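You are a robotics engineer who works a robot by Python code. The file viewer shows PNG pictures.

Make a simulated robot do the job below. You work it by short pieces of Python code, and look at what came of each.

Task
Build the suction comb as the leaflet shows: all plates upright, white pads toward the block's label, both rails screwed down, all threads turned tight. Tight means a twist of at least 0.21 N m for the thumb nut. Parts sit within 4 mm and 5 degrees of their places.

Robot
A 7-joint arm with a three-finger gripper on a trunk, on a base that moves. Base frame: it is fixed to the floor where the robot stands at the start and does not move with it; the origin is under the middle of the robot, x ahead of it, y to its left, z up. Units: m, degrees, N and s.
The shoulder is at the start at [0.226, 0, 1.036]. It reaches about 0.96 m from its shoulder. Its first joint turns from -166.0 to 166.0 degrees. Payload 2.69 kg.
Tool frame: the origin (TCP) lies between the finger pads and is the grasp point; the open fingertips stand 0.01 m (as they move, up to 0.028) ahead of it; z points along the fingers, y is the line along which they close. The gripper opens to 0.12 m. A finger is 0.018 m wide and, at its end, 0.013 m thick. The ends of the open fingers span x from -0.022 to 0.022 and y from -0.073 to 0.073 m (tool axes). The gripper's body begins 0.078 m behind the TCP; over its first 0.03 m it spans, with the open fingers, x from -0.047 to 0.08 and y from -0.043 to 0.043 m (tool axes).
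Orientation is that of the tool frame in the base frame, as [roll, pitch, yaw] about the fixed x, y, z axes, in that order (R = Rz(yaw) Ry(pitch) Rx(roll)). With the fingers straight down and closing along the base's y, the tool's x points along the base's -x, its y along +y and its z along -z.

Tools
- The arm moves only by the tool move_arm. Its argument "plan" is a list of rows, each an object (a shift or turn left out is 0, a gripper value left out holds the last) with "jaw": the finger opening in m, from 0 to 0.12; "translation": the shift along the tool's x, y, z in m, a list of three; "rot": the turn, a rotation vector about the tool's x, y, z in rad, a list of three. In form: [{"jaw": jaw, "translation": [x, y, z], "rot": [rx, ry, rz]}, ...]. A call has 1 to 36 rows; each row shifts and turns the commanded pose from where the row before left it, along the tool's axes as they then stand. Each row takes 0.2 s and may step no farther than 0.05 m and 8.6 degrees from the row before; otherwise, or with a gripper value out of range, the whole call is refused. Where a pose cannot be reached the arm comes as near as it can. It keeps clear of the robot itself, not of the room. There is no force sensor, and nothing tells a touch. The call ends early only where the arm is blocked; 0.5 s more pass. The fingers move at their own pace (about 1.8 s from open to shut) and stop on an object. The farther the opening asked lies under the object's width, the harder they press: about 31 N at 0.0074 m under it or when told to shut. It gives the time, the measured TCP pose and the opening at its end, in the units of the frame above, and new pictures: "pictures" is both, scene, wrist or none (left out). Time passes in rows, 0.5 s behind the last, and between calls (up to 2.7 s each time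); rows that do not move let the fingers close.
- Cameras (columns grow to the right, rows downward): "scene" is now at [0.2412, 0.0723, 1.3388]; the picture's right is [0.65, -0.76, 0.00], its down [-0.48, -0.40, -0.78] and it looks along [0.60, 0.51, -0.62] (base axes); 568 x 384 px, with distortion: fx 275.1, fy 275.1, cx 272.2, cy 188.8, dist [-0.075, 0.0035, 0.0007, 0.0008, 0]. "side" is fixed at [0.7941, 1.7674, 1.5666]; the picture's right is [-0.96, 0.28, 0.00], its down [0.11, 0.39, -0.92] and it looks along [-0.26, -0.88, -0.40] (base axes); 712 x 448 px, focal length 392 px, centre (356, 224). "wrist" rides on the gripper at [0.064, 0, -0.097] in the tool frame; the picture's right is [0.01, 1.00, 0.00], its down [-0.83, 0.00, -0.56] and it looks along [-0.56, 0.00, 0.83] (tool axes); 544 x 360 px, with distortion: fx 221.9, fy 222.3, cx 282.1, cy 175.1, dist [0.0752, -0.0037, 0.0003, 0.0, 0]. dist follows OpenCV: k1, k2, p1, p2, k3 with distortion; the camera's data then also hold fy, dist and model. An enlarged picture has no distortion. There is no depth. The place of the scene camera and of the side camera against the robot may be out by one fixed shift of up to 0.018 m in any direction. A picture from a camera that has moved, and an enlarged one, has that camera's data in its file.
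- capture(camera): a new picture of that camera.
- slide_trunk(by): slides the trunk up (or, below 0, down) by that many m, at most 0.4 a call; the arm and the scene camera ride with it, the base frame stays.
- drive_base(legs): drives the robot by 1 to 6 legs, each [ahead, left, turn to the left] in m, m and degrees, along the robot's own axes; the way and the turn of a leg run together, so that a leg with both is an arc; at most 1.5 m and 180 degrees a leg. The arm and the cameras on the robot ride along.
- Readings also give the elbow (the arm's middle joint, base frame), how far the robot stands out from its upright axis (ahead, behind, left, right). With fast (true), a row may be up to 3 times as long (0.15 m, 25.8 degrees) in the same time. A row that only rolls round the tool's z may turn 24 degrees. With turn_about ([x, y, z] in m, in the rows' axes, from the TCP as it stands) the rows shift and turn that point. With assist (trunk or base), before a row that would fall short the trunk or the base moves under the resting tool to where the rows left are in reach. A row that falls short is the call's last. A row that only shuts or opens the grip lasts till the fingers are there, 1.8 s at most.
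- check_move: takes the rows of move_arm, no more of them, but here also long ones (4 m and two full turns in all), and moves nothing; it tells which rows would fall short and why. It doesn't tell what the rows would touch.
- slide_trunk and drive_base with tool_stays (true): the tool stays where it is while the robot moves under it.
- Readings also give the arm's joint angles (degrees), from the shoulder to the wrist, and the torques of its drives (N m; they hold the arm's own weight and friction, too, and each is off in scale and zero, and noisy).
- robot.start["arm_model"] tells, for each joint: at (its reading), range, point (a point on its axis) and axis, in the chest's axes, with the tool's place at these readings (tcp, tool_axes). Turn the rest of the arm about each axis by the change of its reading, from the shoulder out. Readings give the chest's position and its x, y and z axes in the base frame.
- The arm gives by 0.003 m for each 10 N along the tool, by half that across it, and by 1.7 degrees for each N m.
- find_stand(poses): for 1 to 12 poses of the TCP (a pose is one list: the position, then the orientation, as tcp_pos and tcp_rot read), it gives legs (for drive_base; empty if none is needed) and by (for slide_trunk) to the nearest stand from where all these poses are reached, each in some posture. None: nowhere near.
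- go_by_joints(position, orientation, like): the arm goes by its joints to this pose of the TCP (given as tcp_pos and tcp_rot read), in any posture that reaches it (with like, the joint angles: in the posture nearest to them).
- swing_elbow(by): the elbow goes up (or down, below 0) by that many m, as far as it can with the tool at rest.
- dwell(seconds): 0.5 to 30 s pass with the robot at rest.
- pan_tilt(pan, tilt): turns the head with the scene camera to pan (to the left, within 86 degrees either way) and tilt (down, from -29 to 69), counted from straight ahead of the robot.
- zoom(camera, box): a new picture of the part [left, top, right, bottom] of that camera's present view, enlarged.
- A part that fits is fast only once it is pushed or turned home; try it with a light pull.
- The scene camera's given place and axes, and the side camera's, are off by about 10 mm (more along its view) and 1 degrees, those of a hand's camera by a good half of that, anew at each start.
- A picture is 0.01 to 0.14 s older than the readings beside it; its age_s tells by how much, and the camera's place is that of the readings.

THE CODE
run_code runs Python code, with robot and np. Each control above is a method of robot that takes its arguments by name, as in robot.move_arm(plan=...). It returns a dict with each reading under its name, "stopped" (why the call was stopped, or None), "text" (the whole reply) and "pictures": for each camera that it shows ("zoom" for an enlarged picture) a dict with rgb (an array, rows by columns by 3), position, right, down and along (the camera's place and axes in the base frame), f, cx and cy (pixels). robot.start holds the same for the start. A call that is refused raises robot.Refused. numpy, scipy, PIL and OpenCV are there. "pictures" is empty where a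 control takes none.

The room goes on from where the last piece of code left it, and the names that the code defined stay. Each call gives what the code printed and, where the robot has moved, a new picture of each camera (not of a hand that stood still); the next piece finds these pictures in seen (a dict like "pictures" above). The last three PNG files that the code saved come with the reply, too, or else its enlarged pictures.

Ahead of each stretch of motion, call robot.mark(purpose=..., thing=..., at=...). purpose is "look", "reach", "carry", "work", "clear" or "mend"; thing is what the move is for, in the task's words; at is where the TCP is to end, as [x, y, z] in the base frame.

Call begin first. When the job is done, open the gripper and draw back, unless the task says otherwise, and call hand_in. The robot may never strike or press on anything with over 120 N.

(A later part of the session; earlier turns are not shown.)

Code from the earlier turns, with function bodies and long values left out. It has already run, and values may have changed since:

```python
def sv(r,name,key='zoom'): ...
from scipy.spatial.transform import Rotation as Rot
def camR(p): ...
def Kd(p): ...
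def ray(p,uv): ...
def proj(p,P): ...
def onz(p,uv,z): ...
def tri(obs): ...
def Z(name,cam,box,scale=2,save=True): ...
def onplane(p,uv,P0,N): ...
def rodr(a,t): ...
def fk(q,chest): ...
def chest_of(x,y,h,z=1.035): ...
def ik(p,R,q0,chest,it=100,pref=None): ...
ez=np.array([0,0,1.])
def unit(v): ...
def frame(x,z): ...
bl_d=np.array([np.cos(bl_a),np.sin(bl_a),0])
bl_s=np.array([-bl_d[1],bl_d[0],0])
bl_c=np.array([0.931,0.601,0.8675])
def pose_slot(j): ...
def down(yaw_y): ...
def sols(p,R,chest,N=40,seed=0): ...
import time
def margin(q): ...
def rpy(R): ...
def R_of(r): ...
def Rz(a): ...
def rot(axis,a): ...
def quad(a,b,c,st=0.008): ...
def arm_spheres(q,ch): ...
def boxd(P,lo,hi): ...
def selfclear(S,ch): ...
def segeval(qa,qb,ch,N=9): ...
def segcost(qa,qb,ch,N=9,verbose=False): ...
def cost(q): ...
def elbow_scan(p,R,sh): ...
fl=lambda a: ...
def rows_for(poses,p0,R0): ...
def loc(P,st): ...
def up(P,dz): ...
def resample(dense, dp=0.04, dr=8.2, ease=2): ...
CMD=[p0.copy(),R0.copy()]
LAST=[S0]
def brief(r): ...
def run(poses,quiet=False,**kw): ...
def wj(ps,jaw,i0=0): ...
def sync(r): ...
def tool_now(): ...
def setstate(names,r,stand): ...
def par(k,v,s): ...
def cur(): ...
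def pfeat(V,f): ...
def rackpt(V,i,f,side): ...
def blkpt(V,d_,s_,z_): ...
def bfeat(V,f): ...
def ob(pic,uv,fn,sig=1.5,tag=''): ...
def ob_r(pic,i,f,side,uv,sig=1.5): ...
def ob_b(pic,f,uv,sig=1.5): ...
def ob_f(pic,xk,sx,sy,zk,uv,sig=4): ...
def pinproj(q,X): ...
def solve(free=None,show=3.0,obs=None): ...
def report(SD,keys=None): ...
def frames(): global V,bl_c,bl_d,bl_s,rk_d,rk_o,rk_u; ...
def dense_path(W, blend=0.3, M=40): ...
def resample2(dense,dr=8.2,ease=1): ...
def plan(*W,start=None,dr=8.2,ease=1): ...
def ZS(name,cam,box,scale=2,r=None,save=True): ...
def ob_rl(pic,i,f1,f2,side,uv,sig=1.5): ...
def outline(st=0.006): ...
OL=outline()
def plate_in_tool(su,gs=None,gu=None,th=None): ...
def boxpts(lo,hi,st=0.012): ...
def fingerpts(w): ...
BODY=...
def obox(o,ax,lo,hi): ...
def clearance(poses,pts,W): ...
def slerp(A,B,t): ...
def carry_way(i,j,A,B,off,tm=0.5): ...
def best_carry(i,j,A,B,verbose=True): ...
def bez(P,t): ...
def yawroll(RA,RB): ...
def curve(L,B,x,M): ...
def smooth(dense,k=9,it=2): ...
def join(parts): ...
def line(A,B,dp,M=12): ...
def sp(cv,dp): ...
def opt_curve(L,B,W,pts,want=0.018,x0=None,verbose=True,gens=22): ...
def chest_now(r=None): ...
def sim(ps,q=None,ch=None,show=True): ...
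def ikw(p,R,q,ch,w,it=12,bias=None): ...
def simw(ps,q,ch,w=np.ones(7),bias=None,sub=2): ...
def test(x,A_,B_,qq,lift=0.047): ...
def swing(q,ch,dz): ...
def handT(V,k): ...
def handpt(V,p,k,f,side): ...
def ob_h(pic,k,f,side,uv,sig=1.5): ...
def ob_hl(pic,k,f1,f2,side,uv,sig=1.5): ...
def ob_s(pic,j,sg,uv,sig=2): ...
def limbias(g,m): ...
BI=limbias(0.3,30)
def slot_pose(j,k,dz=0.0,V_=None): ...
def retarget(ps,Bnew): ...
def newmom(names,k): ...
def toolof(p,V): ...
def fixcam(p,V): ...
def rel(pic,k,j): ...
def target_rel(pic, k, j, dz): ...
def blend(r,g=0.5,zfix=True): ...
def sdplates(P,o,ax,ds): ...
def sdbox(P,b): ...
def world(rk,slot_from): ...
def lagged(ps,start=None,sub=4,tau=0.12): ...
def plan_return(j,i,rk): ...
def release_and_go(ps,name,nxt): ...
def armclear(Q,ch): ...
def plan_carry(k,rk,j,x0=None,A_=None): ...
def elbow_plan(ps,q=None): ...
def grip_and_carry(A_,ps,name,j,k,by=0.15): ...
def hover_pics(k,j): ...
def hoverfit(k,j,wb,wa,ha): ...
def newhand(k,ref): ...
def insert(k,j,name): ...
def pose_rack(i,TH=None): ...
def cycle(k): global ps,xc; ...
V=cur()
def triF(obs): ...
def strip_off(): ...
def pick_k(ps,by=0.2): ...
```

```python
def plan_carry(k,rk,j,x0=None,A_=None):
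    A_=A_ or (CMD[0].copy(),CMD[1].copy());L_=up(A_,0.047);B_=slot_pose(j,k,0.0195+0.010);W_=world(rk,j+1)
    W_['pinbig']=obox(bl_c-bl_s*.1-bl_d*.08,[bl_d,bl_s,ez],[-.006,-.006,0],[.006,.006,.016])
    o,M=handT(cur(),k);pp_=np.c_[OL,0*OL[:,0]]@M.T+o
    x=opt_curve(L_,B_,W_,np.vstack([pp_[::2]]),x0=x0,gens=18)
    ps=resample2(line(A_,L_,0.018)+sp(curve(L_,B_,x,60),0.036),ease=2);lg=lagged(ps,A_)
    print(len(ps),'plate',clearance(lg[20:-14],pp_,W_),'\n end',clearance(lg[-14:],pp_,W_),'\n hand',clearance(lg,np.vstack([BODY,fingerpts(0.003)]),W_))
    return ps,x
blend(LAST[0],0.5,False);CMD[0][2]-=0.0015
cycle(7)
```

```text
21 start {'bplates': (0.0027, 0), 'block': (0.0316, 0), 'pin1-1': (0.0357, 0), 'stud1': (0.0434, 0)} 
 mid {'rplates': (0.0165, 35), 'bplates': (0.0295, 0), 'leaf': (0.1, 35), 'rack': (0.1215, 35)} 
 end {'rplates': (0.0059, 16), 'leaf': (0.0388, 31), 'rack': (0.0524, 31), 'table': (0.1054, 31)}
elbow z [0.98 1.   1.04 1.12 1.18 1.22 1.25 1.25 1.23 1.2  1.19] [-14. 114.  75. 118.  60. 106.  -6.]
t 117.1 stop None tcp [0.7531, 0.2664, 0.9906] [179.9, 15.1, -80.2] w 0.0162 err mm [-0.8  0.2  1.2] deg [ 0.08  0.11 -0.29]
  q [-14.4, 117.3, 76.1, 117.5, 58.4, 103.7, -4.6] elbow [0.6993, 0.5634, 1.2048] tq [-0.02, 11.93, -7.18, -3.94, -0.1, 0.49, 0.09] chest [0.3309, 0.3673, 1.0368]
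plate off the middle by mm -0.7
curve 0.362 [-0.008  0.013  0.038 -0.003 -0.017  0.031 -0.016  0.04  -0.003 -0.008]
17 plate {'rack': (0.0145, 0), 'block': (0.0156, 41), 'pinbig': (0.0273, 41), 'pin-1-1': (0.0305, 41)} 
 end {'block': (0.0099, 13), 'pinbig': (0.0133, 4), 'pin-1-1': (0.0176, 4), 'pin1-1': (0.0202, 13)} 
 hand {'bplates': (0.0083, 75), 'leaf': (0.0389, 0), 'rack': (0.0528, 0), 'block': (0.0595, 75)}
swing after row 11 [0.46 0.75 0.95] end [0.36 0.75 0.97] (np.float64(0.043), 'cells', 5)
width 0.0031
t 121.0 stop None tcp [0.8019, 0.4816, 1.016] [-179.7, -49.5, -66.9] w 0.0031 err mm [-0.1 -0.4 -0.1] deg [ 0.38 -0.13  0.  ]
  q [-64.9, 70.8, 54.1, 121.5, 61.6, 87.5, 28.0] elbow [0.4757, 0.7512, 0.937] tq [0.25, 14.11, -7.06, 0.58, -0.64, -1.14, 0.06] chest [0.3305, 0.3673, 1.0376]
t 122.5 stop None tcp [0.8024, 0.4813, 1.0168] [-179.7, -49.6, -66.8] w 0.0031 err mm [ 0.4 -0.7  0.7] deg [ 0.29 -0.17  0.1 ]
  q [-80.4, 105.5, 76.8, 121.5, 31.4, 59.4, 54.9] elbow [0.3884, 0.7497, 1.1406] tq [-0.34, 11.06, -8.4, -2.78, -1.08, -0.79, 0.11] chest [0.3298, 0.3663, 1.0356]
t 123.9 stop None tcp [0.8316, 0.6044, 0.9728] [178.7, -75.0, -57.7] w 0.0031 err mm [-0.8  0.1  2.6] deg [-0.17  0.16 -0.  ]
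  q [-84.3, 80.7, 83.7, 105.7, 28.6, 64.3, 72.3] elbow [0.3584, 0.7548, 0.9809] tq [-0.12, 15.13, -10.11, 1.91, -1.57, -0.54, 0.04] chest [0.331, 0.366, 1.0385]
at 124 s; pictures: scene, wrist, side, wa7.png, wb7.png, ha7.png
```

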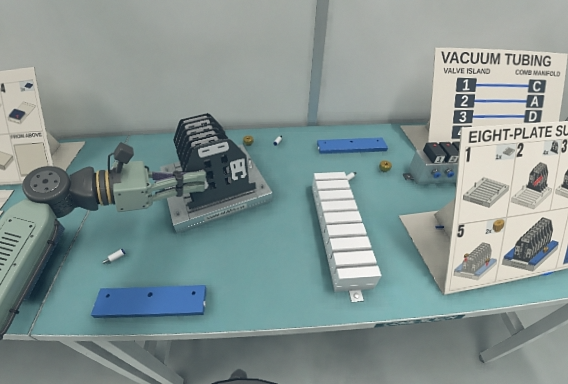

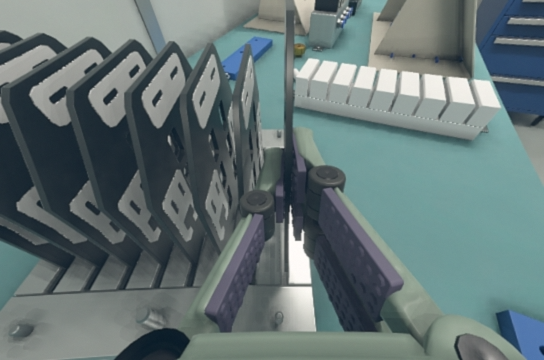

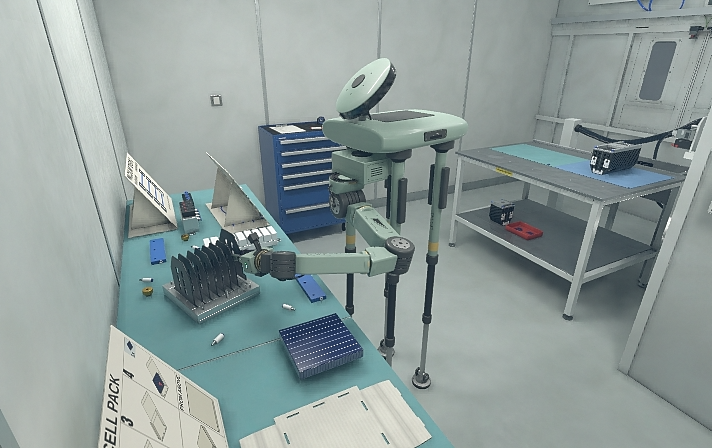

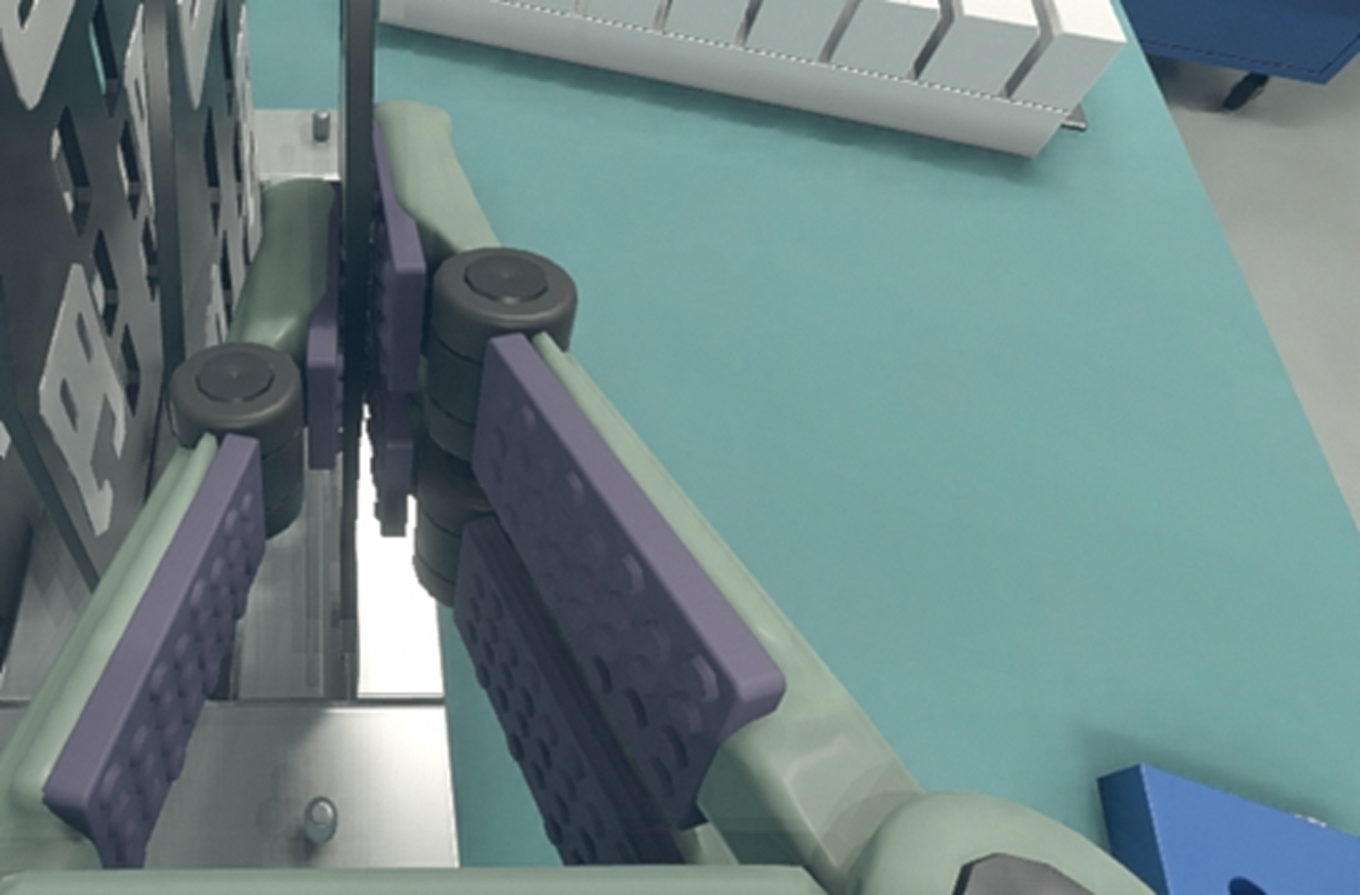

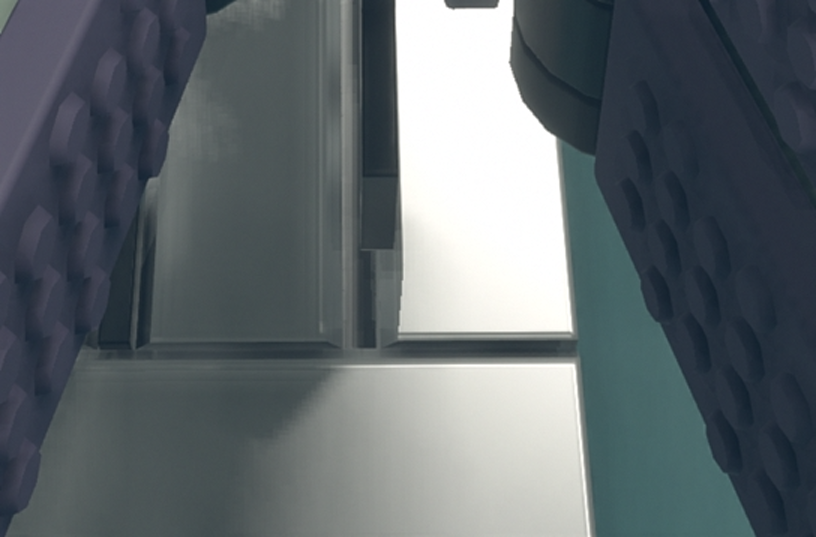

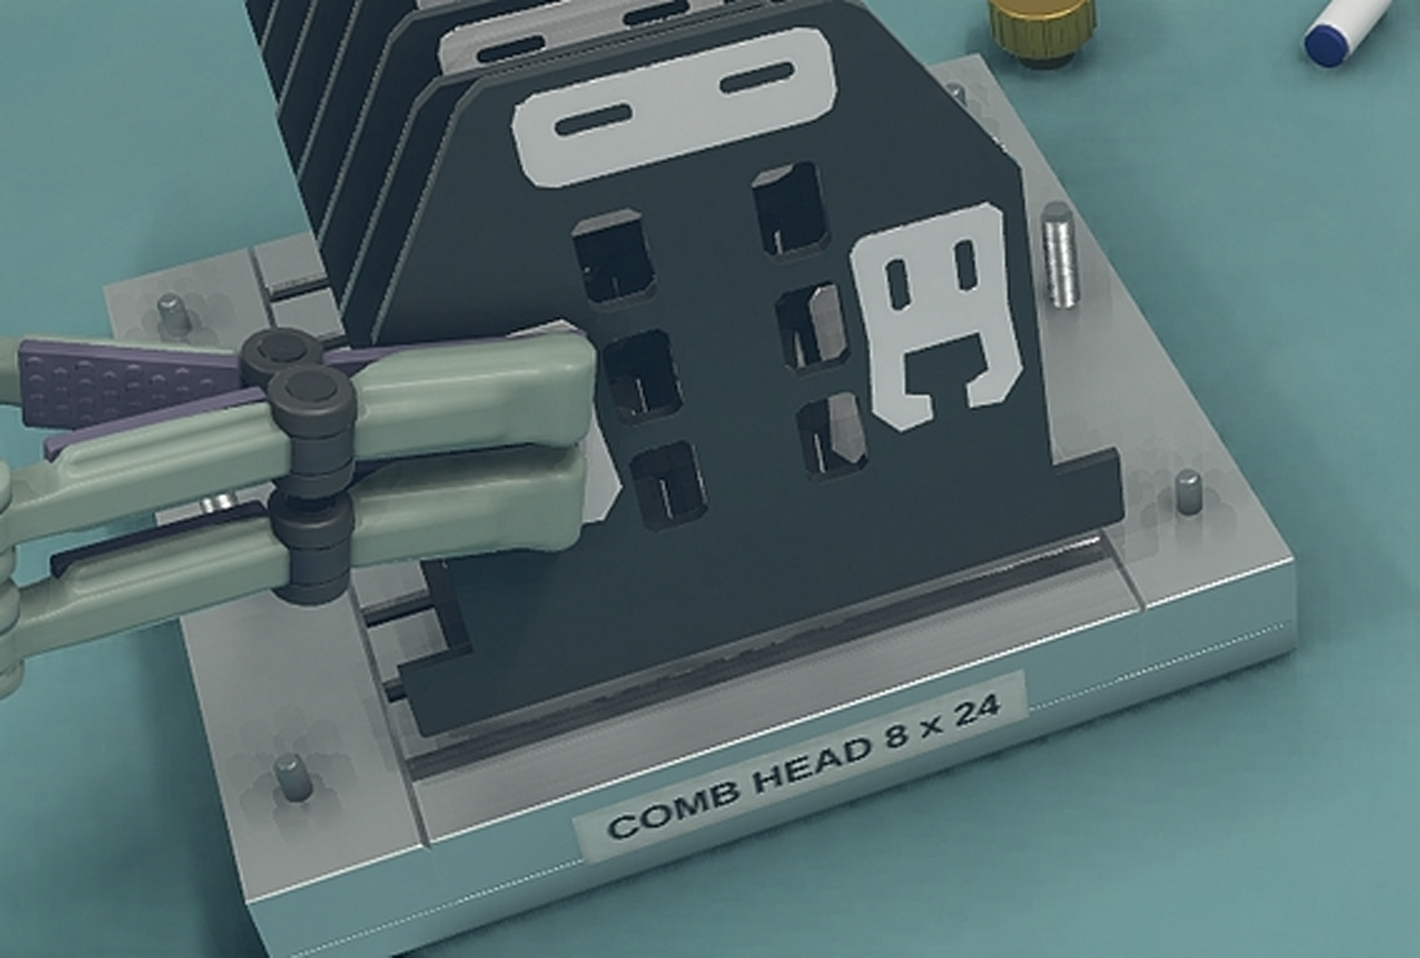

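```python
hoverfit(7,0,{'ti':(362,177,397,177),'to':(360,249,394,249),(0,1):(360,355)},
 {'pFR':(321,116),'pFL':(321,814)},
 {'to':(421,738),'ti':(398,668),'tc':(471,651),'-tc':(1054,467),'-ti':(1118,450),'-to':(1124,519),'cBR':(979,54),'cBL':(103,287),'cFL':(247,902),'cFR':(1294,558),'sR':(1057,211),'pFL':(289,760),'pFR':(1189,476)})
def insert(k,j,name):
    seat=target_rel('wa%d'%k,k,j,0.0);dv=seat[0]-CMD[0];print('corr d,s,z',np.round([dv@bl_d,dv@bl_s,dv[2]],4),np.degrees(Rot.from_matrix(seat[1]@CMD[1].T).as_rotvec()).round(2))
    assert abs(dv@bl_d)<0.004 and abs(dv@bl_s)<0.006
    robot.mark(purpose='carry',thing=name,at=fl(seat[0]))
    h=-dv[2]
    r=run([up(seat,z) for z in (max(h-0.005,0.0225),0.021,0.017,0.012,0.007,0.003,0.0,-0.001)])
    ZS('wi','wrist',[235,215,355,335],1.5);ZS('hi','scene',[155,140,280,230],2)
    return r
r=insert(7,0,'eighth plate')
ZS('hA','scene',[80,265,220,335],2.5)
```

```text
rms 1.04
hand7 [ 0.2  0.   2.9 -5.6  5.   3.2] +- [0.5 0.1 0.4 3.6 4.3 1.5]
mth7 [-0.   0.3  0.2  0.6  0.6 -1.3] +- [0.2 0.3 0.4 1.9 1.9 1.9]
mhh7 [ 0.6 -0.6  0.5] +- [0.5 0.3 0.5]
to d,s,z [-1.2 73.2 12. ]
-to d,s,z [ -2.3 -81.2  12.7]
tip d,s,z [ -0.9  28.1 161.7]
-tip d,s,z [ -1.3 -34.9 162. ]
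corr d,s,z [ 0.001   0.0037 -0.0317] [ 0.34 -0.09  0.41]
t 125.7 stop None tcp [0.8317, 0.6087, 0.9392] [-179.0, -75.0, -59.6] w 0.0031 err mm [0.3 0.7 1.7] deg [-0.2  -0.25 -0.09]
  q [-85.2, 78.6, 86.7, 105.3, 30.2, 63.9, 75.6] elbow [0.3555, 0.7532, 0.9673] tq [-1.74, 14.69, -7.5, 0.56, -0.08, -0.19, 0.13] chest [0.3307, 0.3657, 1.0383]
at 126 s; pictures: scene, wrist, side, wi.png, hi.png, hA.png
```

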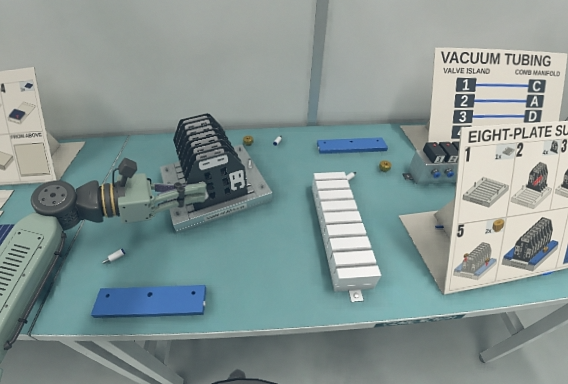

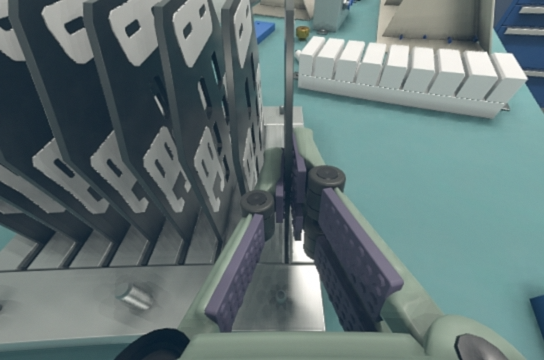

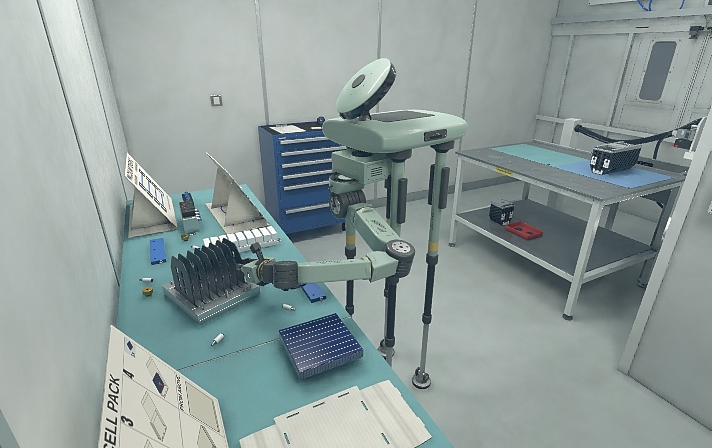

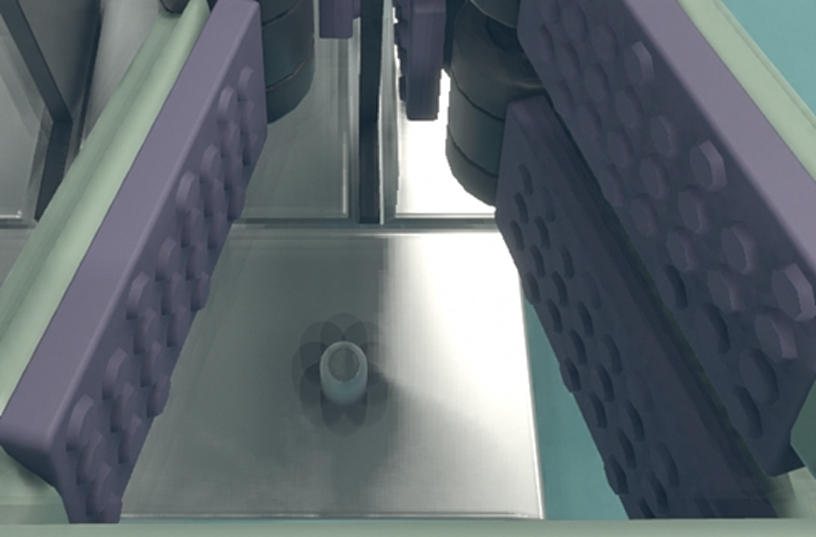

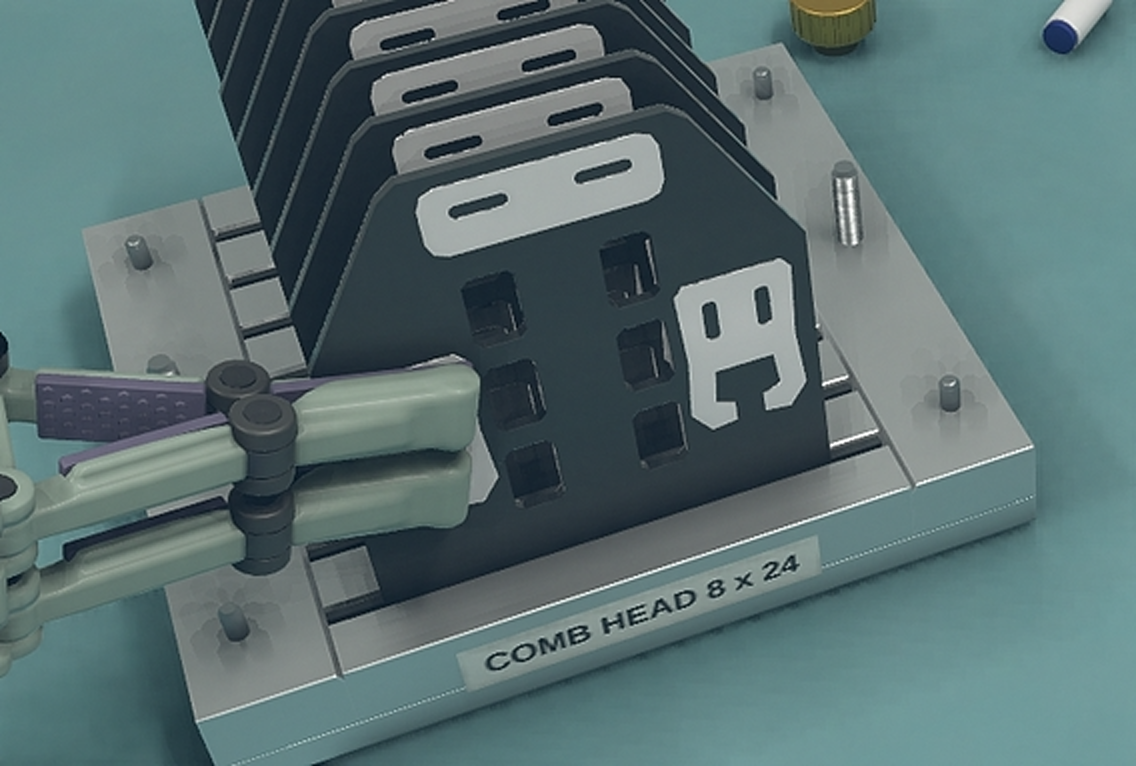

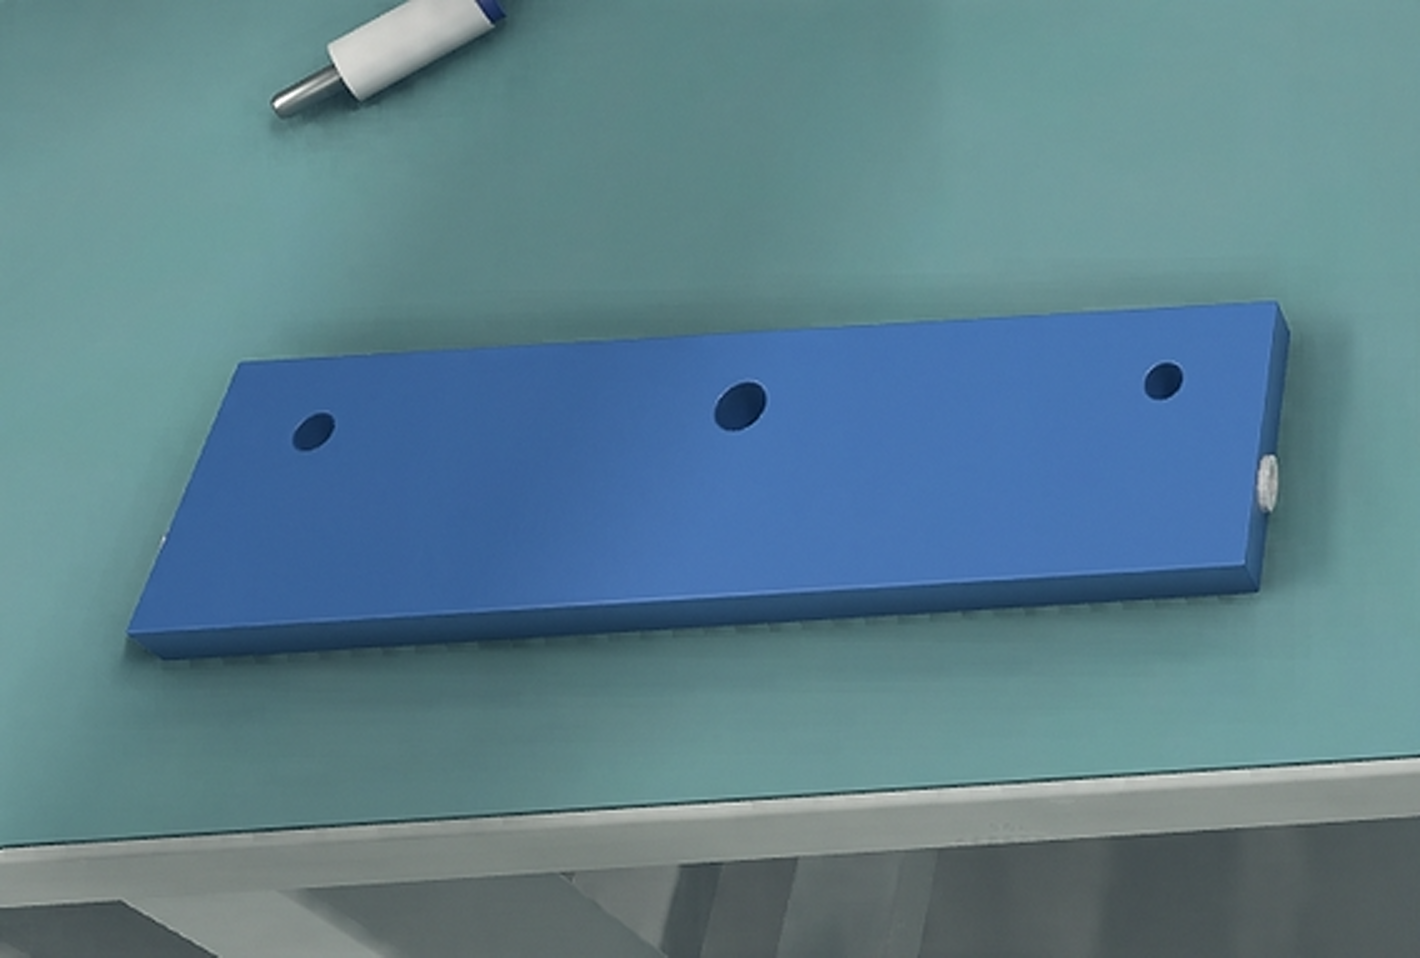

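```python
ZS('hB','scene',[310,125,400,180],2.5);ZS('sB','side',[135,228,205,272],2);ZS('sA','side',[275,258,345,306],2)
```

```text
at 126 s; pictures: hB.png, sB.png, sA.png
```

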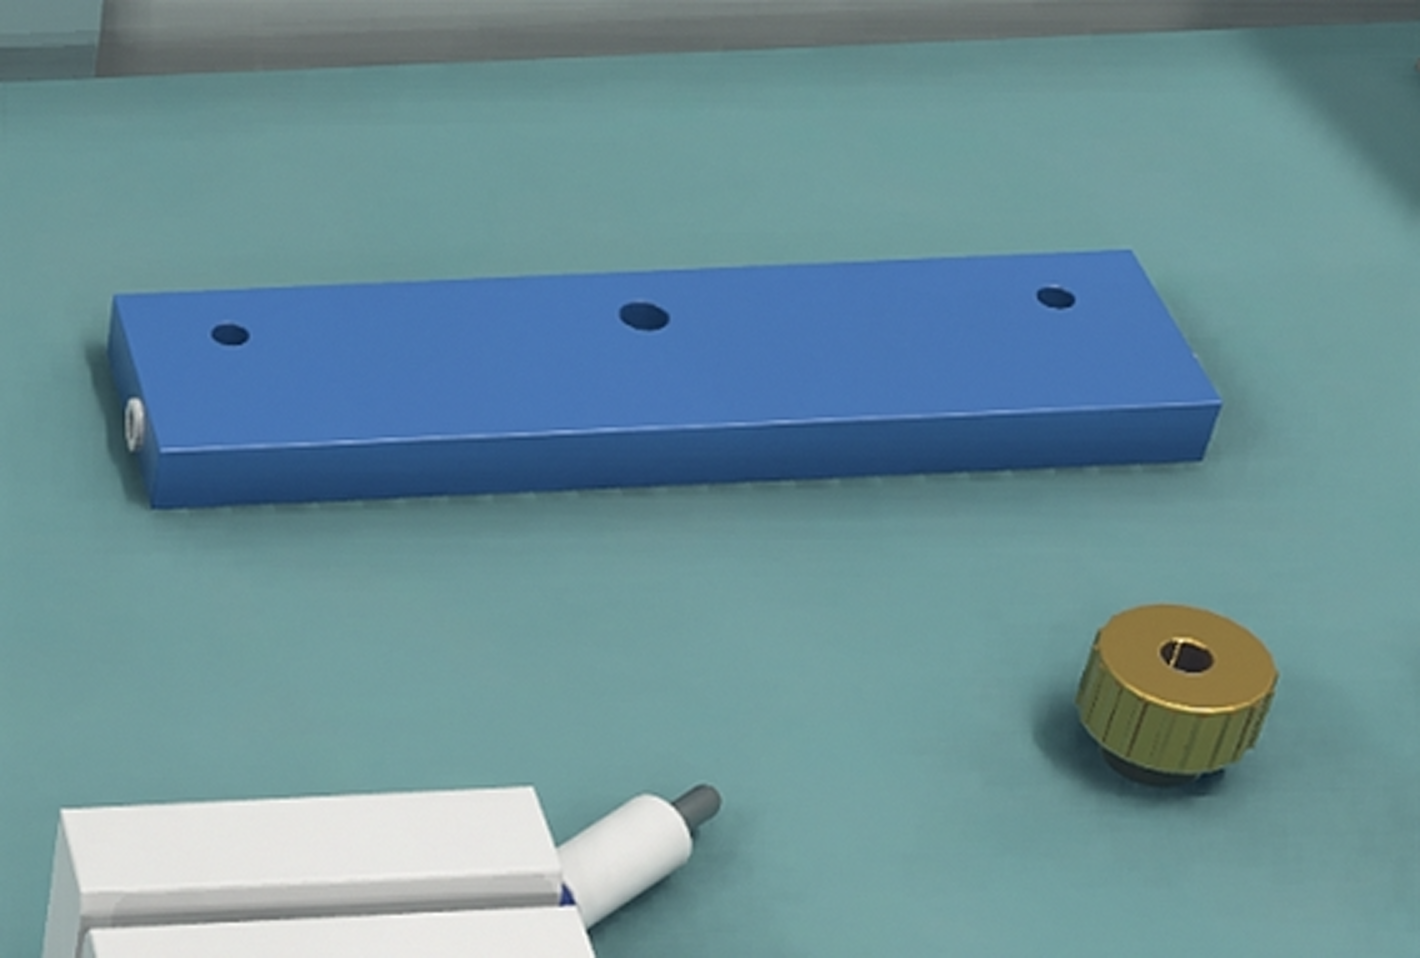

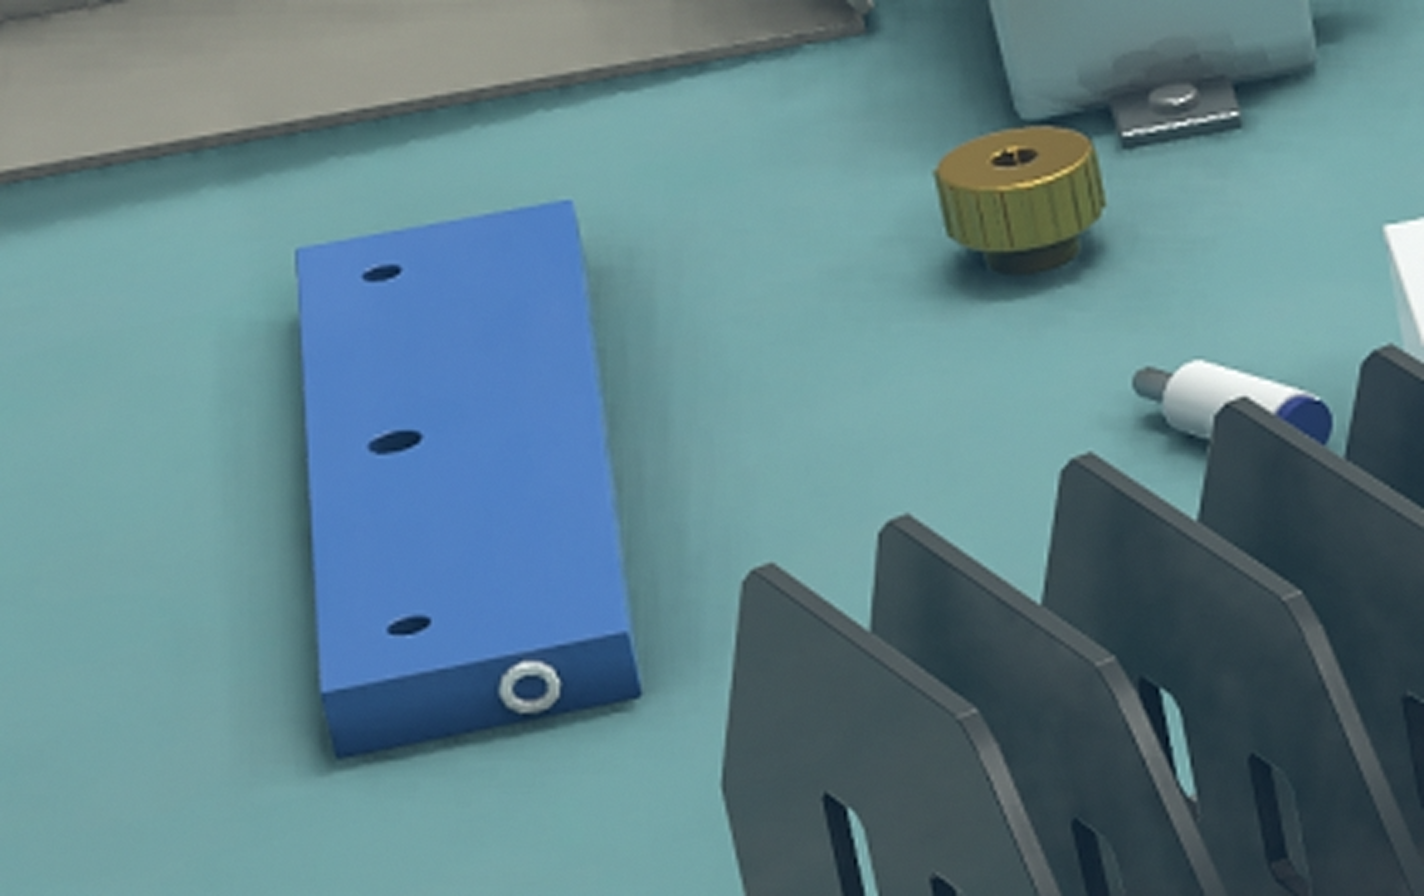

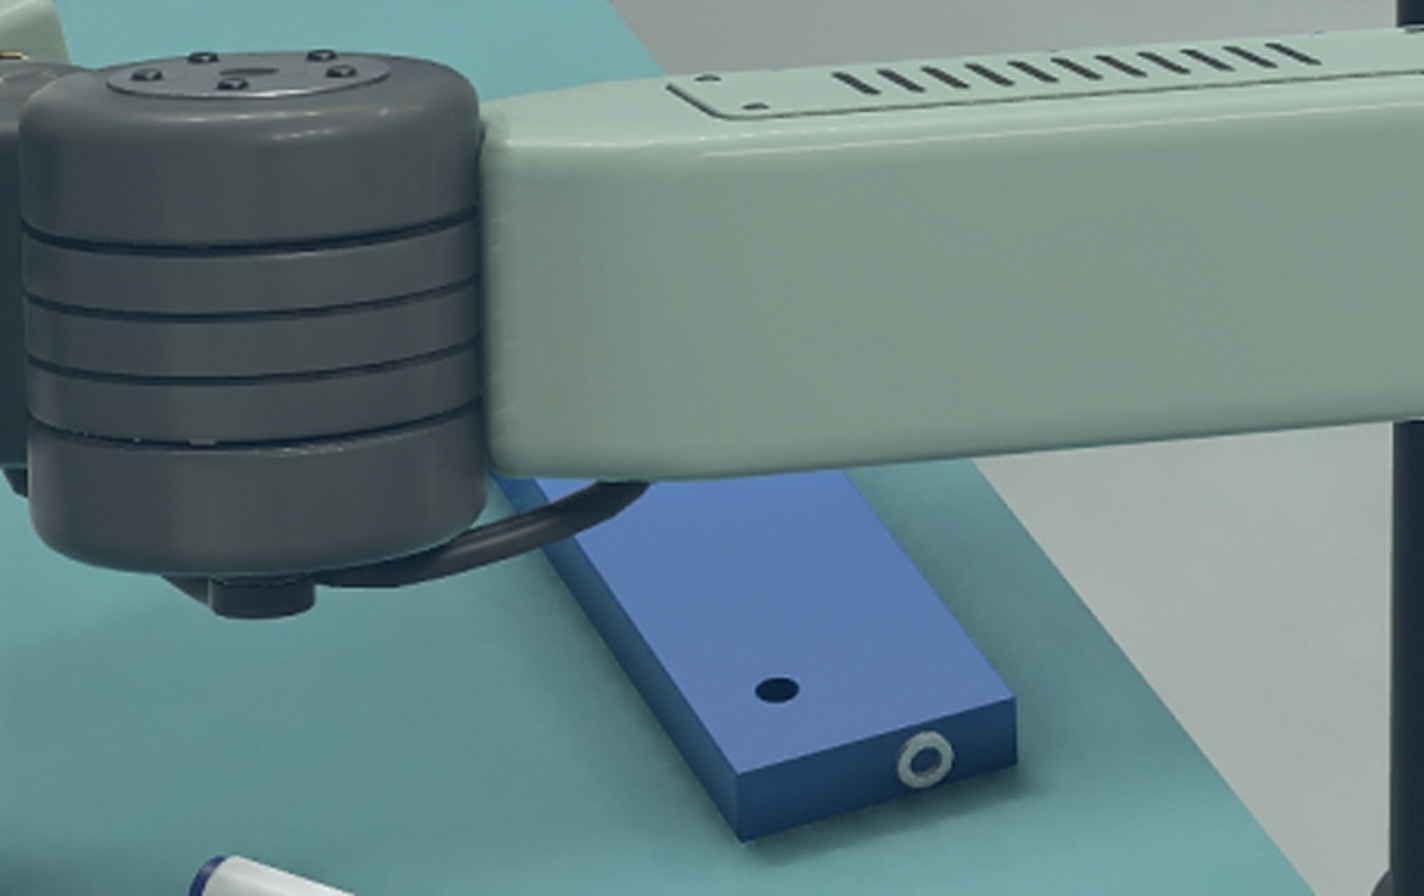

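```python
for k,v in dict(rl=.103,ro=.0145,ri=.036,rt=.012).items(): par(k,v,0.003)
par('railA',[.636,.637,.863,np.radians(10)],0.05);par('railB',[1.158,.233,.863,np.radians(10)],0.05)
par('nut1',[1.13,.54,.872],0.05);par('nut2',[1.05,.14,.872],0.05)
def rfeat(V,f):  # returns (w,a,z)
    a={'L':1,'R':-1,'C':0}[f[1]]
    if f[0]=='h':return np.array([0,a*V['pd'],-V['rt'] if f.endswith('b') else 0])
    return np.array([V['ro'] if f[0]=='o' else -V['ri'],a*V['rl'],-V['rt'] if f.endswith('b') else 0])
def railpt(V,k,f): return V[k][:3]+Rz(np.degrees(V[k][3]))@rfeat(V,f)
def ob_rail(pic,k,D):
    for f,uv in D.items(): ob(pic,uv,lambda V,p,f=f:railpt(V,k,f),1.5,k+f)
def ob_nut(pic,k,uv): ob(pic,uv,lambda V,p:V[k],2,k)
newmom(['hA','hB','sA','sB'],'r0')
ob_rail('hA','railA',{'oL':(238,364),'oR':(1277,302),'iR':(1245,566),'iL':(129,634),'iLb':(162,660),'iRb':(1258,591),'oRb':(1290,333),'hL':(313,431),'hC':(740,406),'hR':(1163,381)})
ob_rail('sA','railA',{'oL':(737,774),'iL':(1014,697),'oLb':(742,842),'iLb':(1017,763),'hL':(777,690)})
ob_rail('hB','railB',{'oL':(115,296),'oR':(1132,251),'iR':(1221,403),'iL':(161,450),'iLb':(152,508),'iRb':(1202,459),'hL':(230,334),'hC':(644,316),'hR':(1056,298)})
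ob_rail('sB','railB',{'oL':(321,691),'iL':(626,632),'iR':(571,200),'oR':(296,249),'oLb':(336,758),'iLb':(641,695),'hL':(409,625),'hC':(395,442),'hR':(382,273)})
ob_rail('s_all','railA',{'oR':(1054,421),'iR':(1130,403),'hR':(1086,428),'hC':(1131,491)})
ob_nut('hB','nut2',(1187,656));ob_nut('sB','nut2',(1014,157));ob_nut('h5','nut1',(1260,119));ob_nut('w5b','nut1',(192,75));ob_nut('s_all','nut1',(249,527));ob_nut('wa1','nut1',(126,68))
t0=time.time();SD=solve();report(SD,['blk','railA','railB','rl','ro','ri','rt','pd','ss','nut1','nut2','wrist_t','wrist_r','scene_t','scene_r','side_t','side_r','bh','sh','ph','ztip','zrear','fx0','fx1','fx2','pado','hb','us','H']);frames();print(time.time()-t0)
```

```text
rms 0.82
  out h_blk bFL [243. 705.] [-4.3  3.6]
  out s_blk bBR [169. 521.] [ 0.6 -5.8]
  out w_fing0 ffx2ztip [553.  90.] [13.4  0.4]
  out w_fing0 ffx1ztip [543. 290.] [12.6 -4.4]
  out w_fing0 ffx1ztip [547. 235.] [11.7 -5.9]
  out h1b ffx0zrear [622. 120.] [10.5  8. ]
  out w4 h0to-1 [1035.  838.] [-3.6 -2.9]
  out w4 h0ti1 [1020.  806.] [-1.9 -5. ]
  out w4 h0ti-1 [1036.  806.] [-1.6 -5.2]
  out w5 h0ti-1 [636. 423.] [5.7 4.4]
  out w5 slot6 [858. 516.] [10.3 -0.9]
  out w5b pFL [1290.  796.] [-6.5 -1.2]
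scene_t [ 1.4 -2.8 -6.6] +- [4.9 4.8 4.8]
scene_r [ 2.5 -5.4 16.8] +- [0.8 1.  0.9]
side_t [-0.9 -4.4  6.1] +- [4.9 5.1 5.2]
side_r [-3.2  0.8 -1.9] +- [1.  1.4 1. ]
wrist_t [-3.9 -6.4 -6.9] +- [0.2 0.4 0.5]
wrist_r [-2.7  3.   5.4] +- [1.4 1.1 1.1]
blk [932.5 602.8 882.  544.8] +- [0.3 0.4 0.4 1.2]
hb [62.6] +- [0.1]
us [101.9] +- [0.2]
H [149.6] +- [0.3]
bh [30.9] +- [0.3]
ss [99.9] +- [0.1]
pd [80.1] +- [0.1]
ph [9.5] +- [0.1]
sh [27.1] +- [0.2]
ztip [27.1] +- [0.6]
zrear [-20.3] +- [0.5]
pado [1.5] +- [0.2]
fx1 [4.] +- [0.3]
fx2 [21.6] +- [0.3]
fx0 [8.4] +- [0.3]
rl [99.8] +- [0.2]
ro [14.7] +- [0.1]
ri [35.2] +- [0.1]
rt [13.4] +- [0.2]
railA [637.7 640.7 863.  180.5] +- [0.5 0.6 0.5 1.7]
railB [1155.4  244.6  863.4  179.2] +- [0.7 0.9 0.6 1.6]
nut1 [1127.8  551.7  872.1] +- [0.7 0.6 0.7]
nut2 [1051.6  162.9  871.7] +- [0.8 1.  0.7]
263.1608588695526
at 126 s; pictures: none, as the robot has not moved
```

```python
par('kz',-0.027,0.01);par('ky',0.011,0.005);par('kL',0.0105,0.003)
KO=[]
def kob(pic,x0,sx,sy,uv):
    def fn(V,p):
        t,R=toolof(p,V);return t+R@np.array([x0+sx*V['kL'],sy*(p['w']/2+V['ky']),V['kz']])
    KO.append((pic,np.array(uv,float),fn,3,'k'))
kob('w_fing0',0.013,1,1,(780,318));kob('w_fing0',0,1,-1,(234,453))
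kob('wa7',0.013,1,1,(506,275));kob('wa7',0,1,-1,(234,374))
kob('w4',0.013,1,1,(1177,449));kob('w4',0,1,-1,(915,541))
kob('ha7',0.013,1,1,(311,381));kob('ha7',0,1,-1,(281,346));kob('ha6',0.013,1,1,(301,302));kob('ha6',0,1,-1,(272,271))
kob('h1b',-0.013,-1,1,(636,297));kob('h1b',0,-1,-1,(600,50))
SD=solve(['kz','ky','kL'],obs=KO,show=1.5);report(SD)
ZS('hk','scene',[160,180,200,210],2);ZS('wk','wrist',[225,170,305,235],2)
```

```text
rms 1.91
  out wa7 k [506. 275.] [4.4 7.8]
  out wa7 k [234. 374.] [-3.6  6.8]
  out w4 k [1177.  449.] [-4.4 -9.6]
  out w4 k [915. 541.] [-3.  -9.5]
  out ha6 k [301. 302.] [11.8  1.6]
  out ha6 k [272. 271.] [11.8 -4. ]
  out h1b k [636. 297.] [-3.5 -6.9]
  out h1b k [600.  50.] [ 0.5 -5.9]
kz [-23.4] +- [0.3]
ky [13.2] +- [0.1]
kL [10.2] +- [0.2]
at 126 s; pictures: hk.png, wk.png
```

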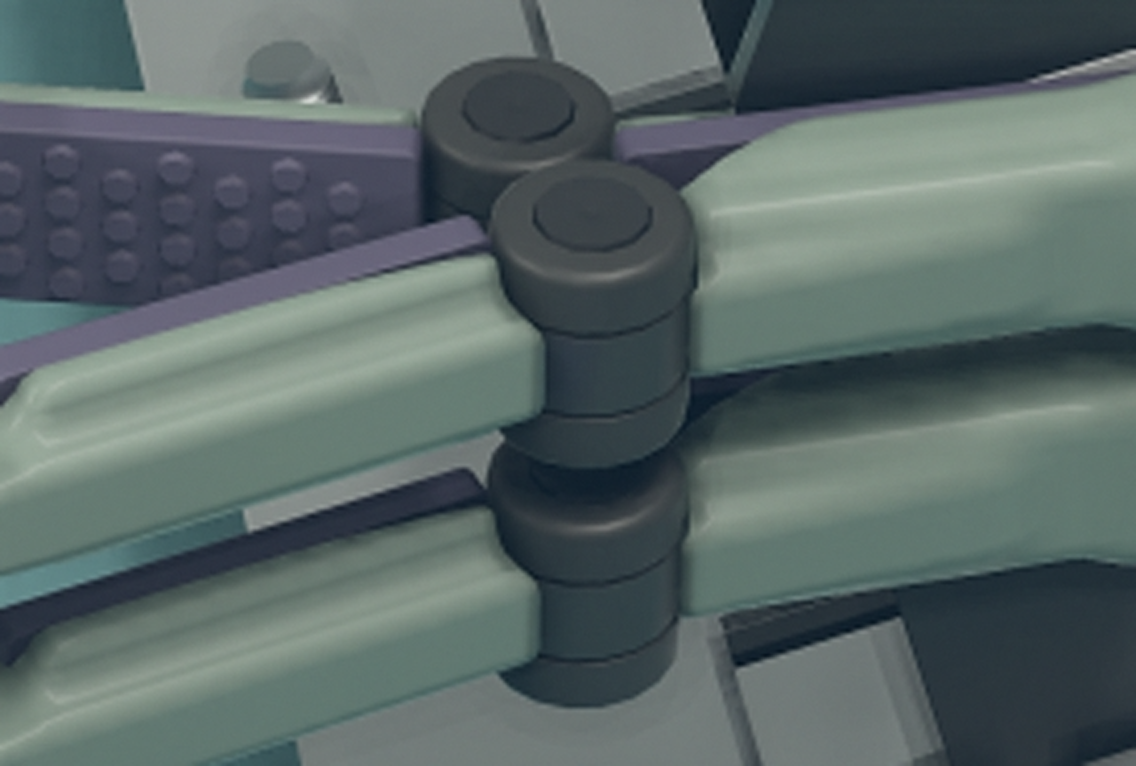

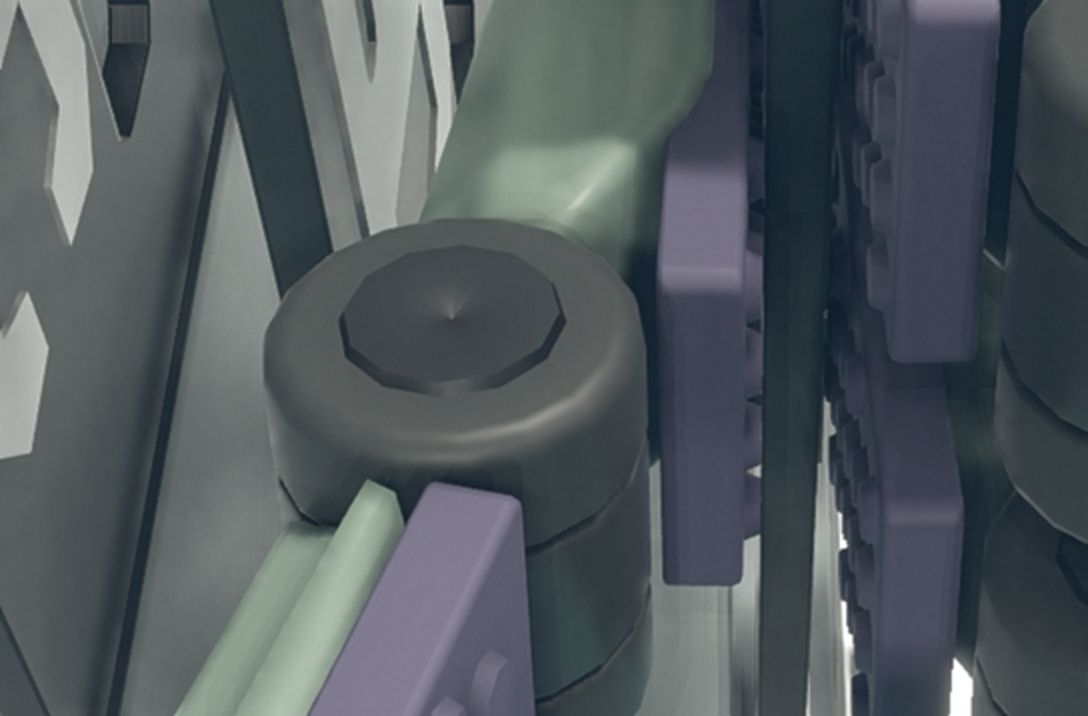

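```python
ZTAB=0.8511
def fingerpts(w):
    zt=0.028-(0.058-np.sqrt(0.058**2-(w/2+0.0132-0.031)**2));h=w/2;kz=zt-0.049
    prox=[]
    for t in np.linspace(0.2,0.9,5):
        y=(h+0.0132)*(1-t)+0.031*t;z=kz*(1-t)-0.08*t
        for dy in(-.007,.007): prox+=[(x,-y+dy,z) for x in(-.009,0,.009)]+[(x,y+dy,z) for x in(-.022,0,.022)]
    return np.vstack([boxpts([-.009,-h-.014,zt-.04],[.009,-h,zt],.008),boxpts([-.0102,-h-.0205,kz-.007],[.0102,-h-.006,kz+.007],.008),boxpts([-.022,h,zt-.04],[.022,h+.014,zt],.008),boxpts([-.0235,h+.006,kz-.007],[.0235,h+.0205,kz+.007],.008),prox])
def rail_grasp(k):
    V=cur();R=down(np.degrees(V[k][3]));p=V[k][:3]+R[:,1]*(V['ro']-V['ri'])/2;p[2]=ZTAB+0.0028+0.0276
    return p,R
def curve_R(A_,B_,t,yaw):
    # roll down about the tool's y first, yaw about the vertical by a chosen angle
    Q=rodr(ez,np.radians(yaw));rv=Rot.from_matrix((Q@A_[1]).T@B_[1]).as_rotvec()
    return lambda a,b:rodr(ez,np.radians(yaw)*b)@A_[1]@Rot.from_rotvec(rv*a).as_matrix()
sm=lambda t,a,b:(lambda u:u*u*(3-2*u))(np.clip((t-a)/(b-a),0,1))
lin=lambda t,a,b:np.clip((t-a)/(b-a),0,1)
blend(LAST[0],0.6,False)
A_=(CMD[0].copy(),CMD[1].copy());G=rail_grasp('railA');H=up(G,0.035)
L_=(A_[0]+bl_s*0.05+ez*0.02,A_[1])
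yw=(np.degrees(np.arctan2(G[1][1,1],G[1][0,1])-np.arctan2(A_[1][1,1],A_[1][0,1])))%360;print(yw)
fR=curve_R(L_,H,0,yw)
cv=[(bez([L_[0],L_[0]+bl_s*0.03+ez*0.03-bl_d*0.03,H[0]+ez*0.07,H[0]],t),fR(lin(t,0,0.55),lin(t,0.1,0.92))) for t in np.linspace(0,1,80)]
ps=resample2(line(A_,L_,0.02)+sp(cv,0.035)+line(H,G,0.014),ease=2);W_=world([],0);W_['railA']=obox(V['railA'][:3],Rz(np.degrees(V['railA'][3])).T,[-.035,-.1,-.012],[.015,.1,0])
lg=lagged(ps);print(len(ps),clearance(lg[:20],np.vstack([fingerpts(0.0095),BODY]),W_),clearance(lg[20:],np.vstack([fingerpts(0.07),BODY]),W_))
ch=chest_now();Q=simw(ps,np.array(LAST[0]['joint angles']),ch,bias=BI);print(armclear(Q,ch))
for P,q in list(zip(ps,Q))[::3]+[(ps[-1],Q[-1])]:print(P[0].round(3),q.round(),fk(q,ch)[2][3].round(2))
print(robot.check_move(plan=rows_for(ps,*CMD))['text'])
```

```text
158.9393152648116
32 {'bplates': (0.0025, 10), 'block': (0.0275, 0), 'pin1-1': (0.033, 0), 'cells': (0.0515, 0)} {'table': (0.0052, 115), 'railA': (0.0097, 106), 'bplates': (0.0228, 0), 'stud1': (0.0501, 0)}
(np.float64(0.042), 'cells', 0)
[0.828 0.614 0.94 ] [-85.  79.  87. 104.  30.  65.  76.] [0.35 0.75 0.97]
[0.804 0.652 0.959] [-88.  81.  84. 101.  28.  71.  76.] [0.34 0.75 0.99]
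[0.781 0.654 0.969] [-94.  96.  84. 112.  36.  63.  63.] [0.3  0.74 1.08]
[0.76  0.654 0.974] [-102.  110.   81.  124.   45.   51.   38.] [0.27 0.7  1.17]
[0.737 0.652 0.976] [-104.  118.   76.  130.   57.   55.    5.] [0.27 0.68 1.22]
[0.713 0.65  0.976] [-97. 117.  72. 129.  64.  74. -24.] [0.3  0.7  1.21]
[0.689 0.647 0.972] [-90. 111.  72. 124.  62.  92. -46.] [0.34 0.72 1.18]
[0.663 0.644 0.964] [-93. 108.  70. 129.  63.  93. -71.] [0.31 0.72 1.16]
[0.642 0.641 0.951] [-97. 107.  70. 132.  64.  93. -94.] [0.29 0.72 1.15]
[0.63  0.639 0.93 ] [ -99.  105.   72.  135.   66.   91. -118.] [0.28 0.72 1.14]
[0.628 0.639 0.886] [ -99.  100.   78.  138.   74.   90. -119.] [0.28 0.72 1.11]
[0.628 0.639 0.882] [ -98.  100.   79.  138.   75.   90. -120.] [0.28 0.73 1.11]
every row is in reach
at 126 s; pictures: scene, wrist, side
```

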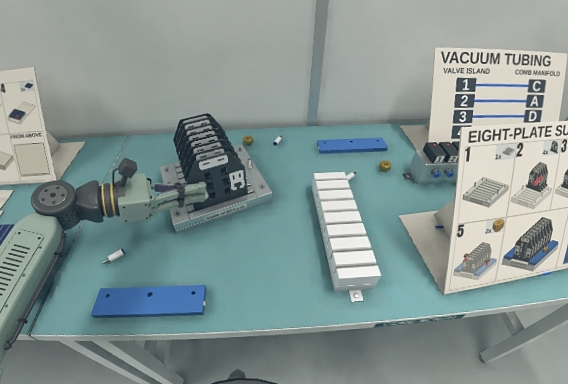

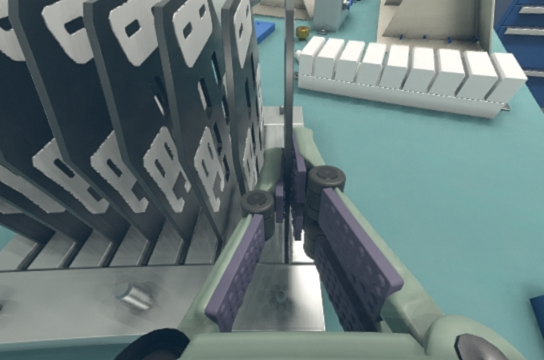

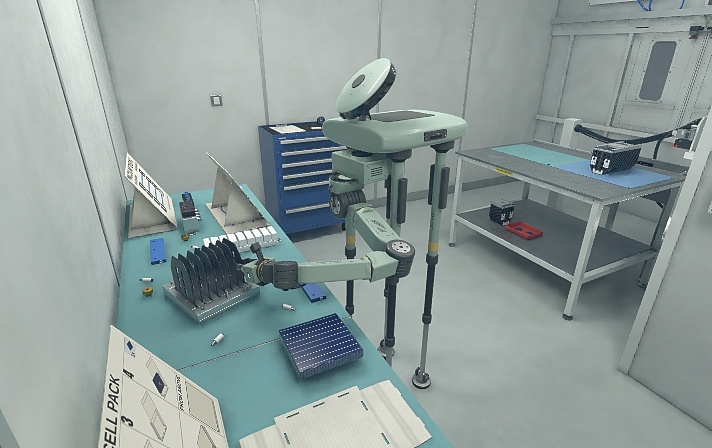

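```python
ps=resample2(line(A_,L_,0.02)+sp(cv,0.035)+line(H,up(G,0.004),0.014),ease=2)
robot.mark(purpose='clear',thing='eighth plate',at=fl(L_[0]))
r=run([(CMD[0],CMD[1],0.0095)],quiet=True)
robot.mark(purpose='reach',thing='near rail',at=fl(G[0]))
r=run([(P[0],P[1],0.0095 if k<6 else 0.068) for k,P in enumerate(ps)])
ZS('wA1','wrist',[130,30,450,300],2.5);ZS('hA1','scene',[80,245,220,335],2.5);ZS('sA1','side',[275,250,345,306],2)
```

```text
t 134.0 stop None tcp [0.628, 0.6397, 0.8876] [-179.8, -0.2, 100.2] w 0.0678 err mm [0.4 0.8 2.1] deg [ 0.16  0.23 -0.14]
  q [-99.6, 106.5, 79.5, 138.3, 71.5, 84.8, -118.0] elbow [0.2764, 0.714, 1.1444] tq [-0.78, 10.88, -6.96, -2.23, 0.09, 0.04, 0.08] chest [0.3301, 0.3673, 1.0374]
at 134 s; pictures: scene, wrist, side, wA1.png, hA1.png, sA1.png
```

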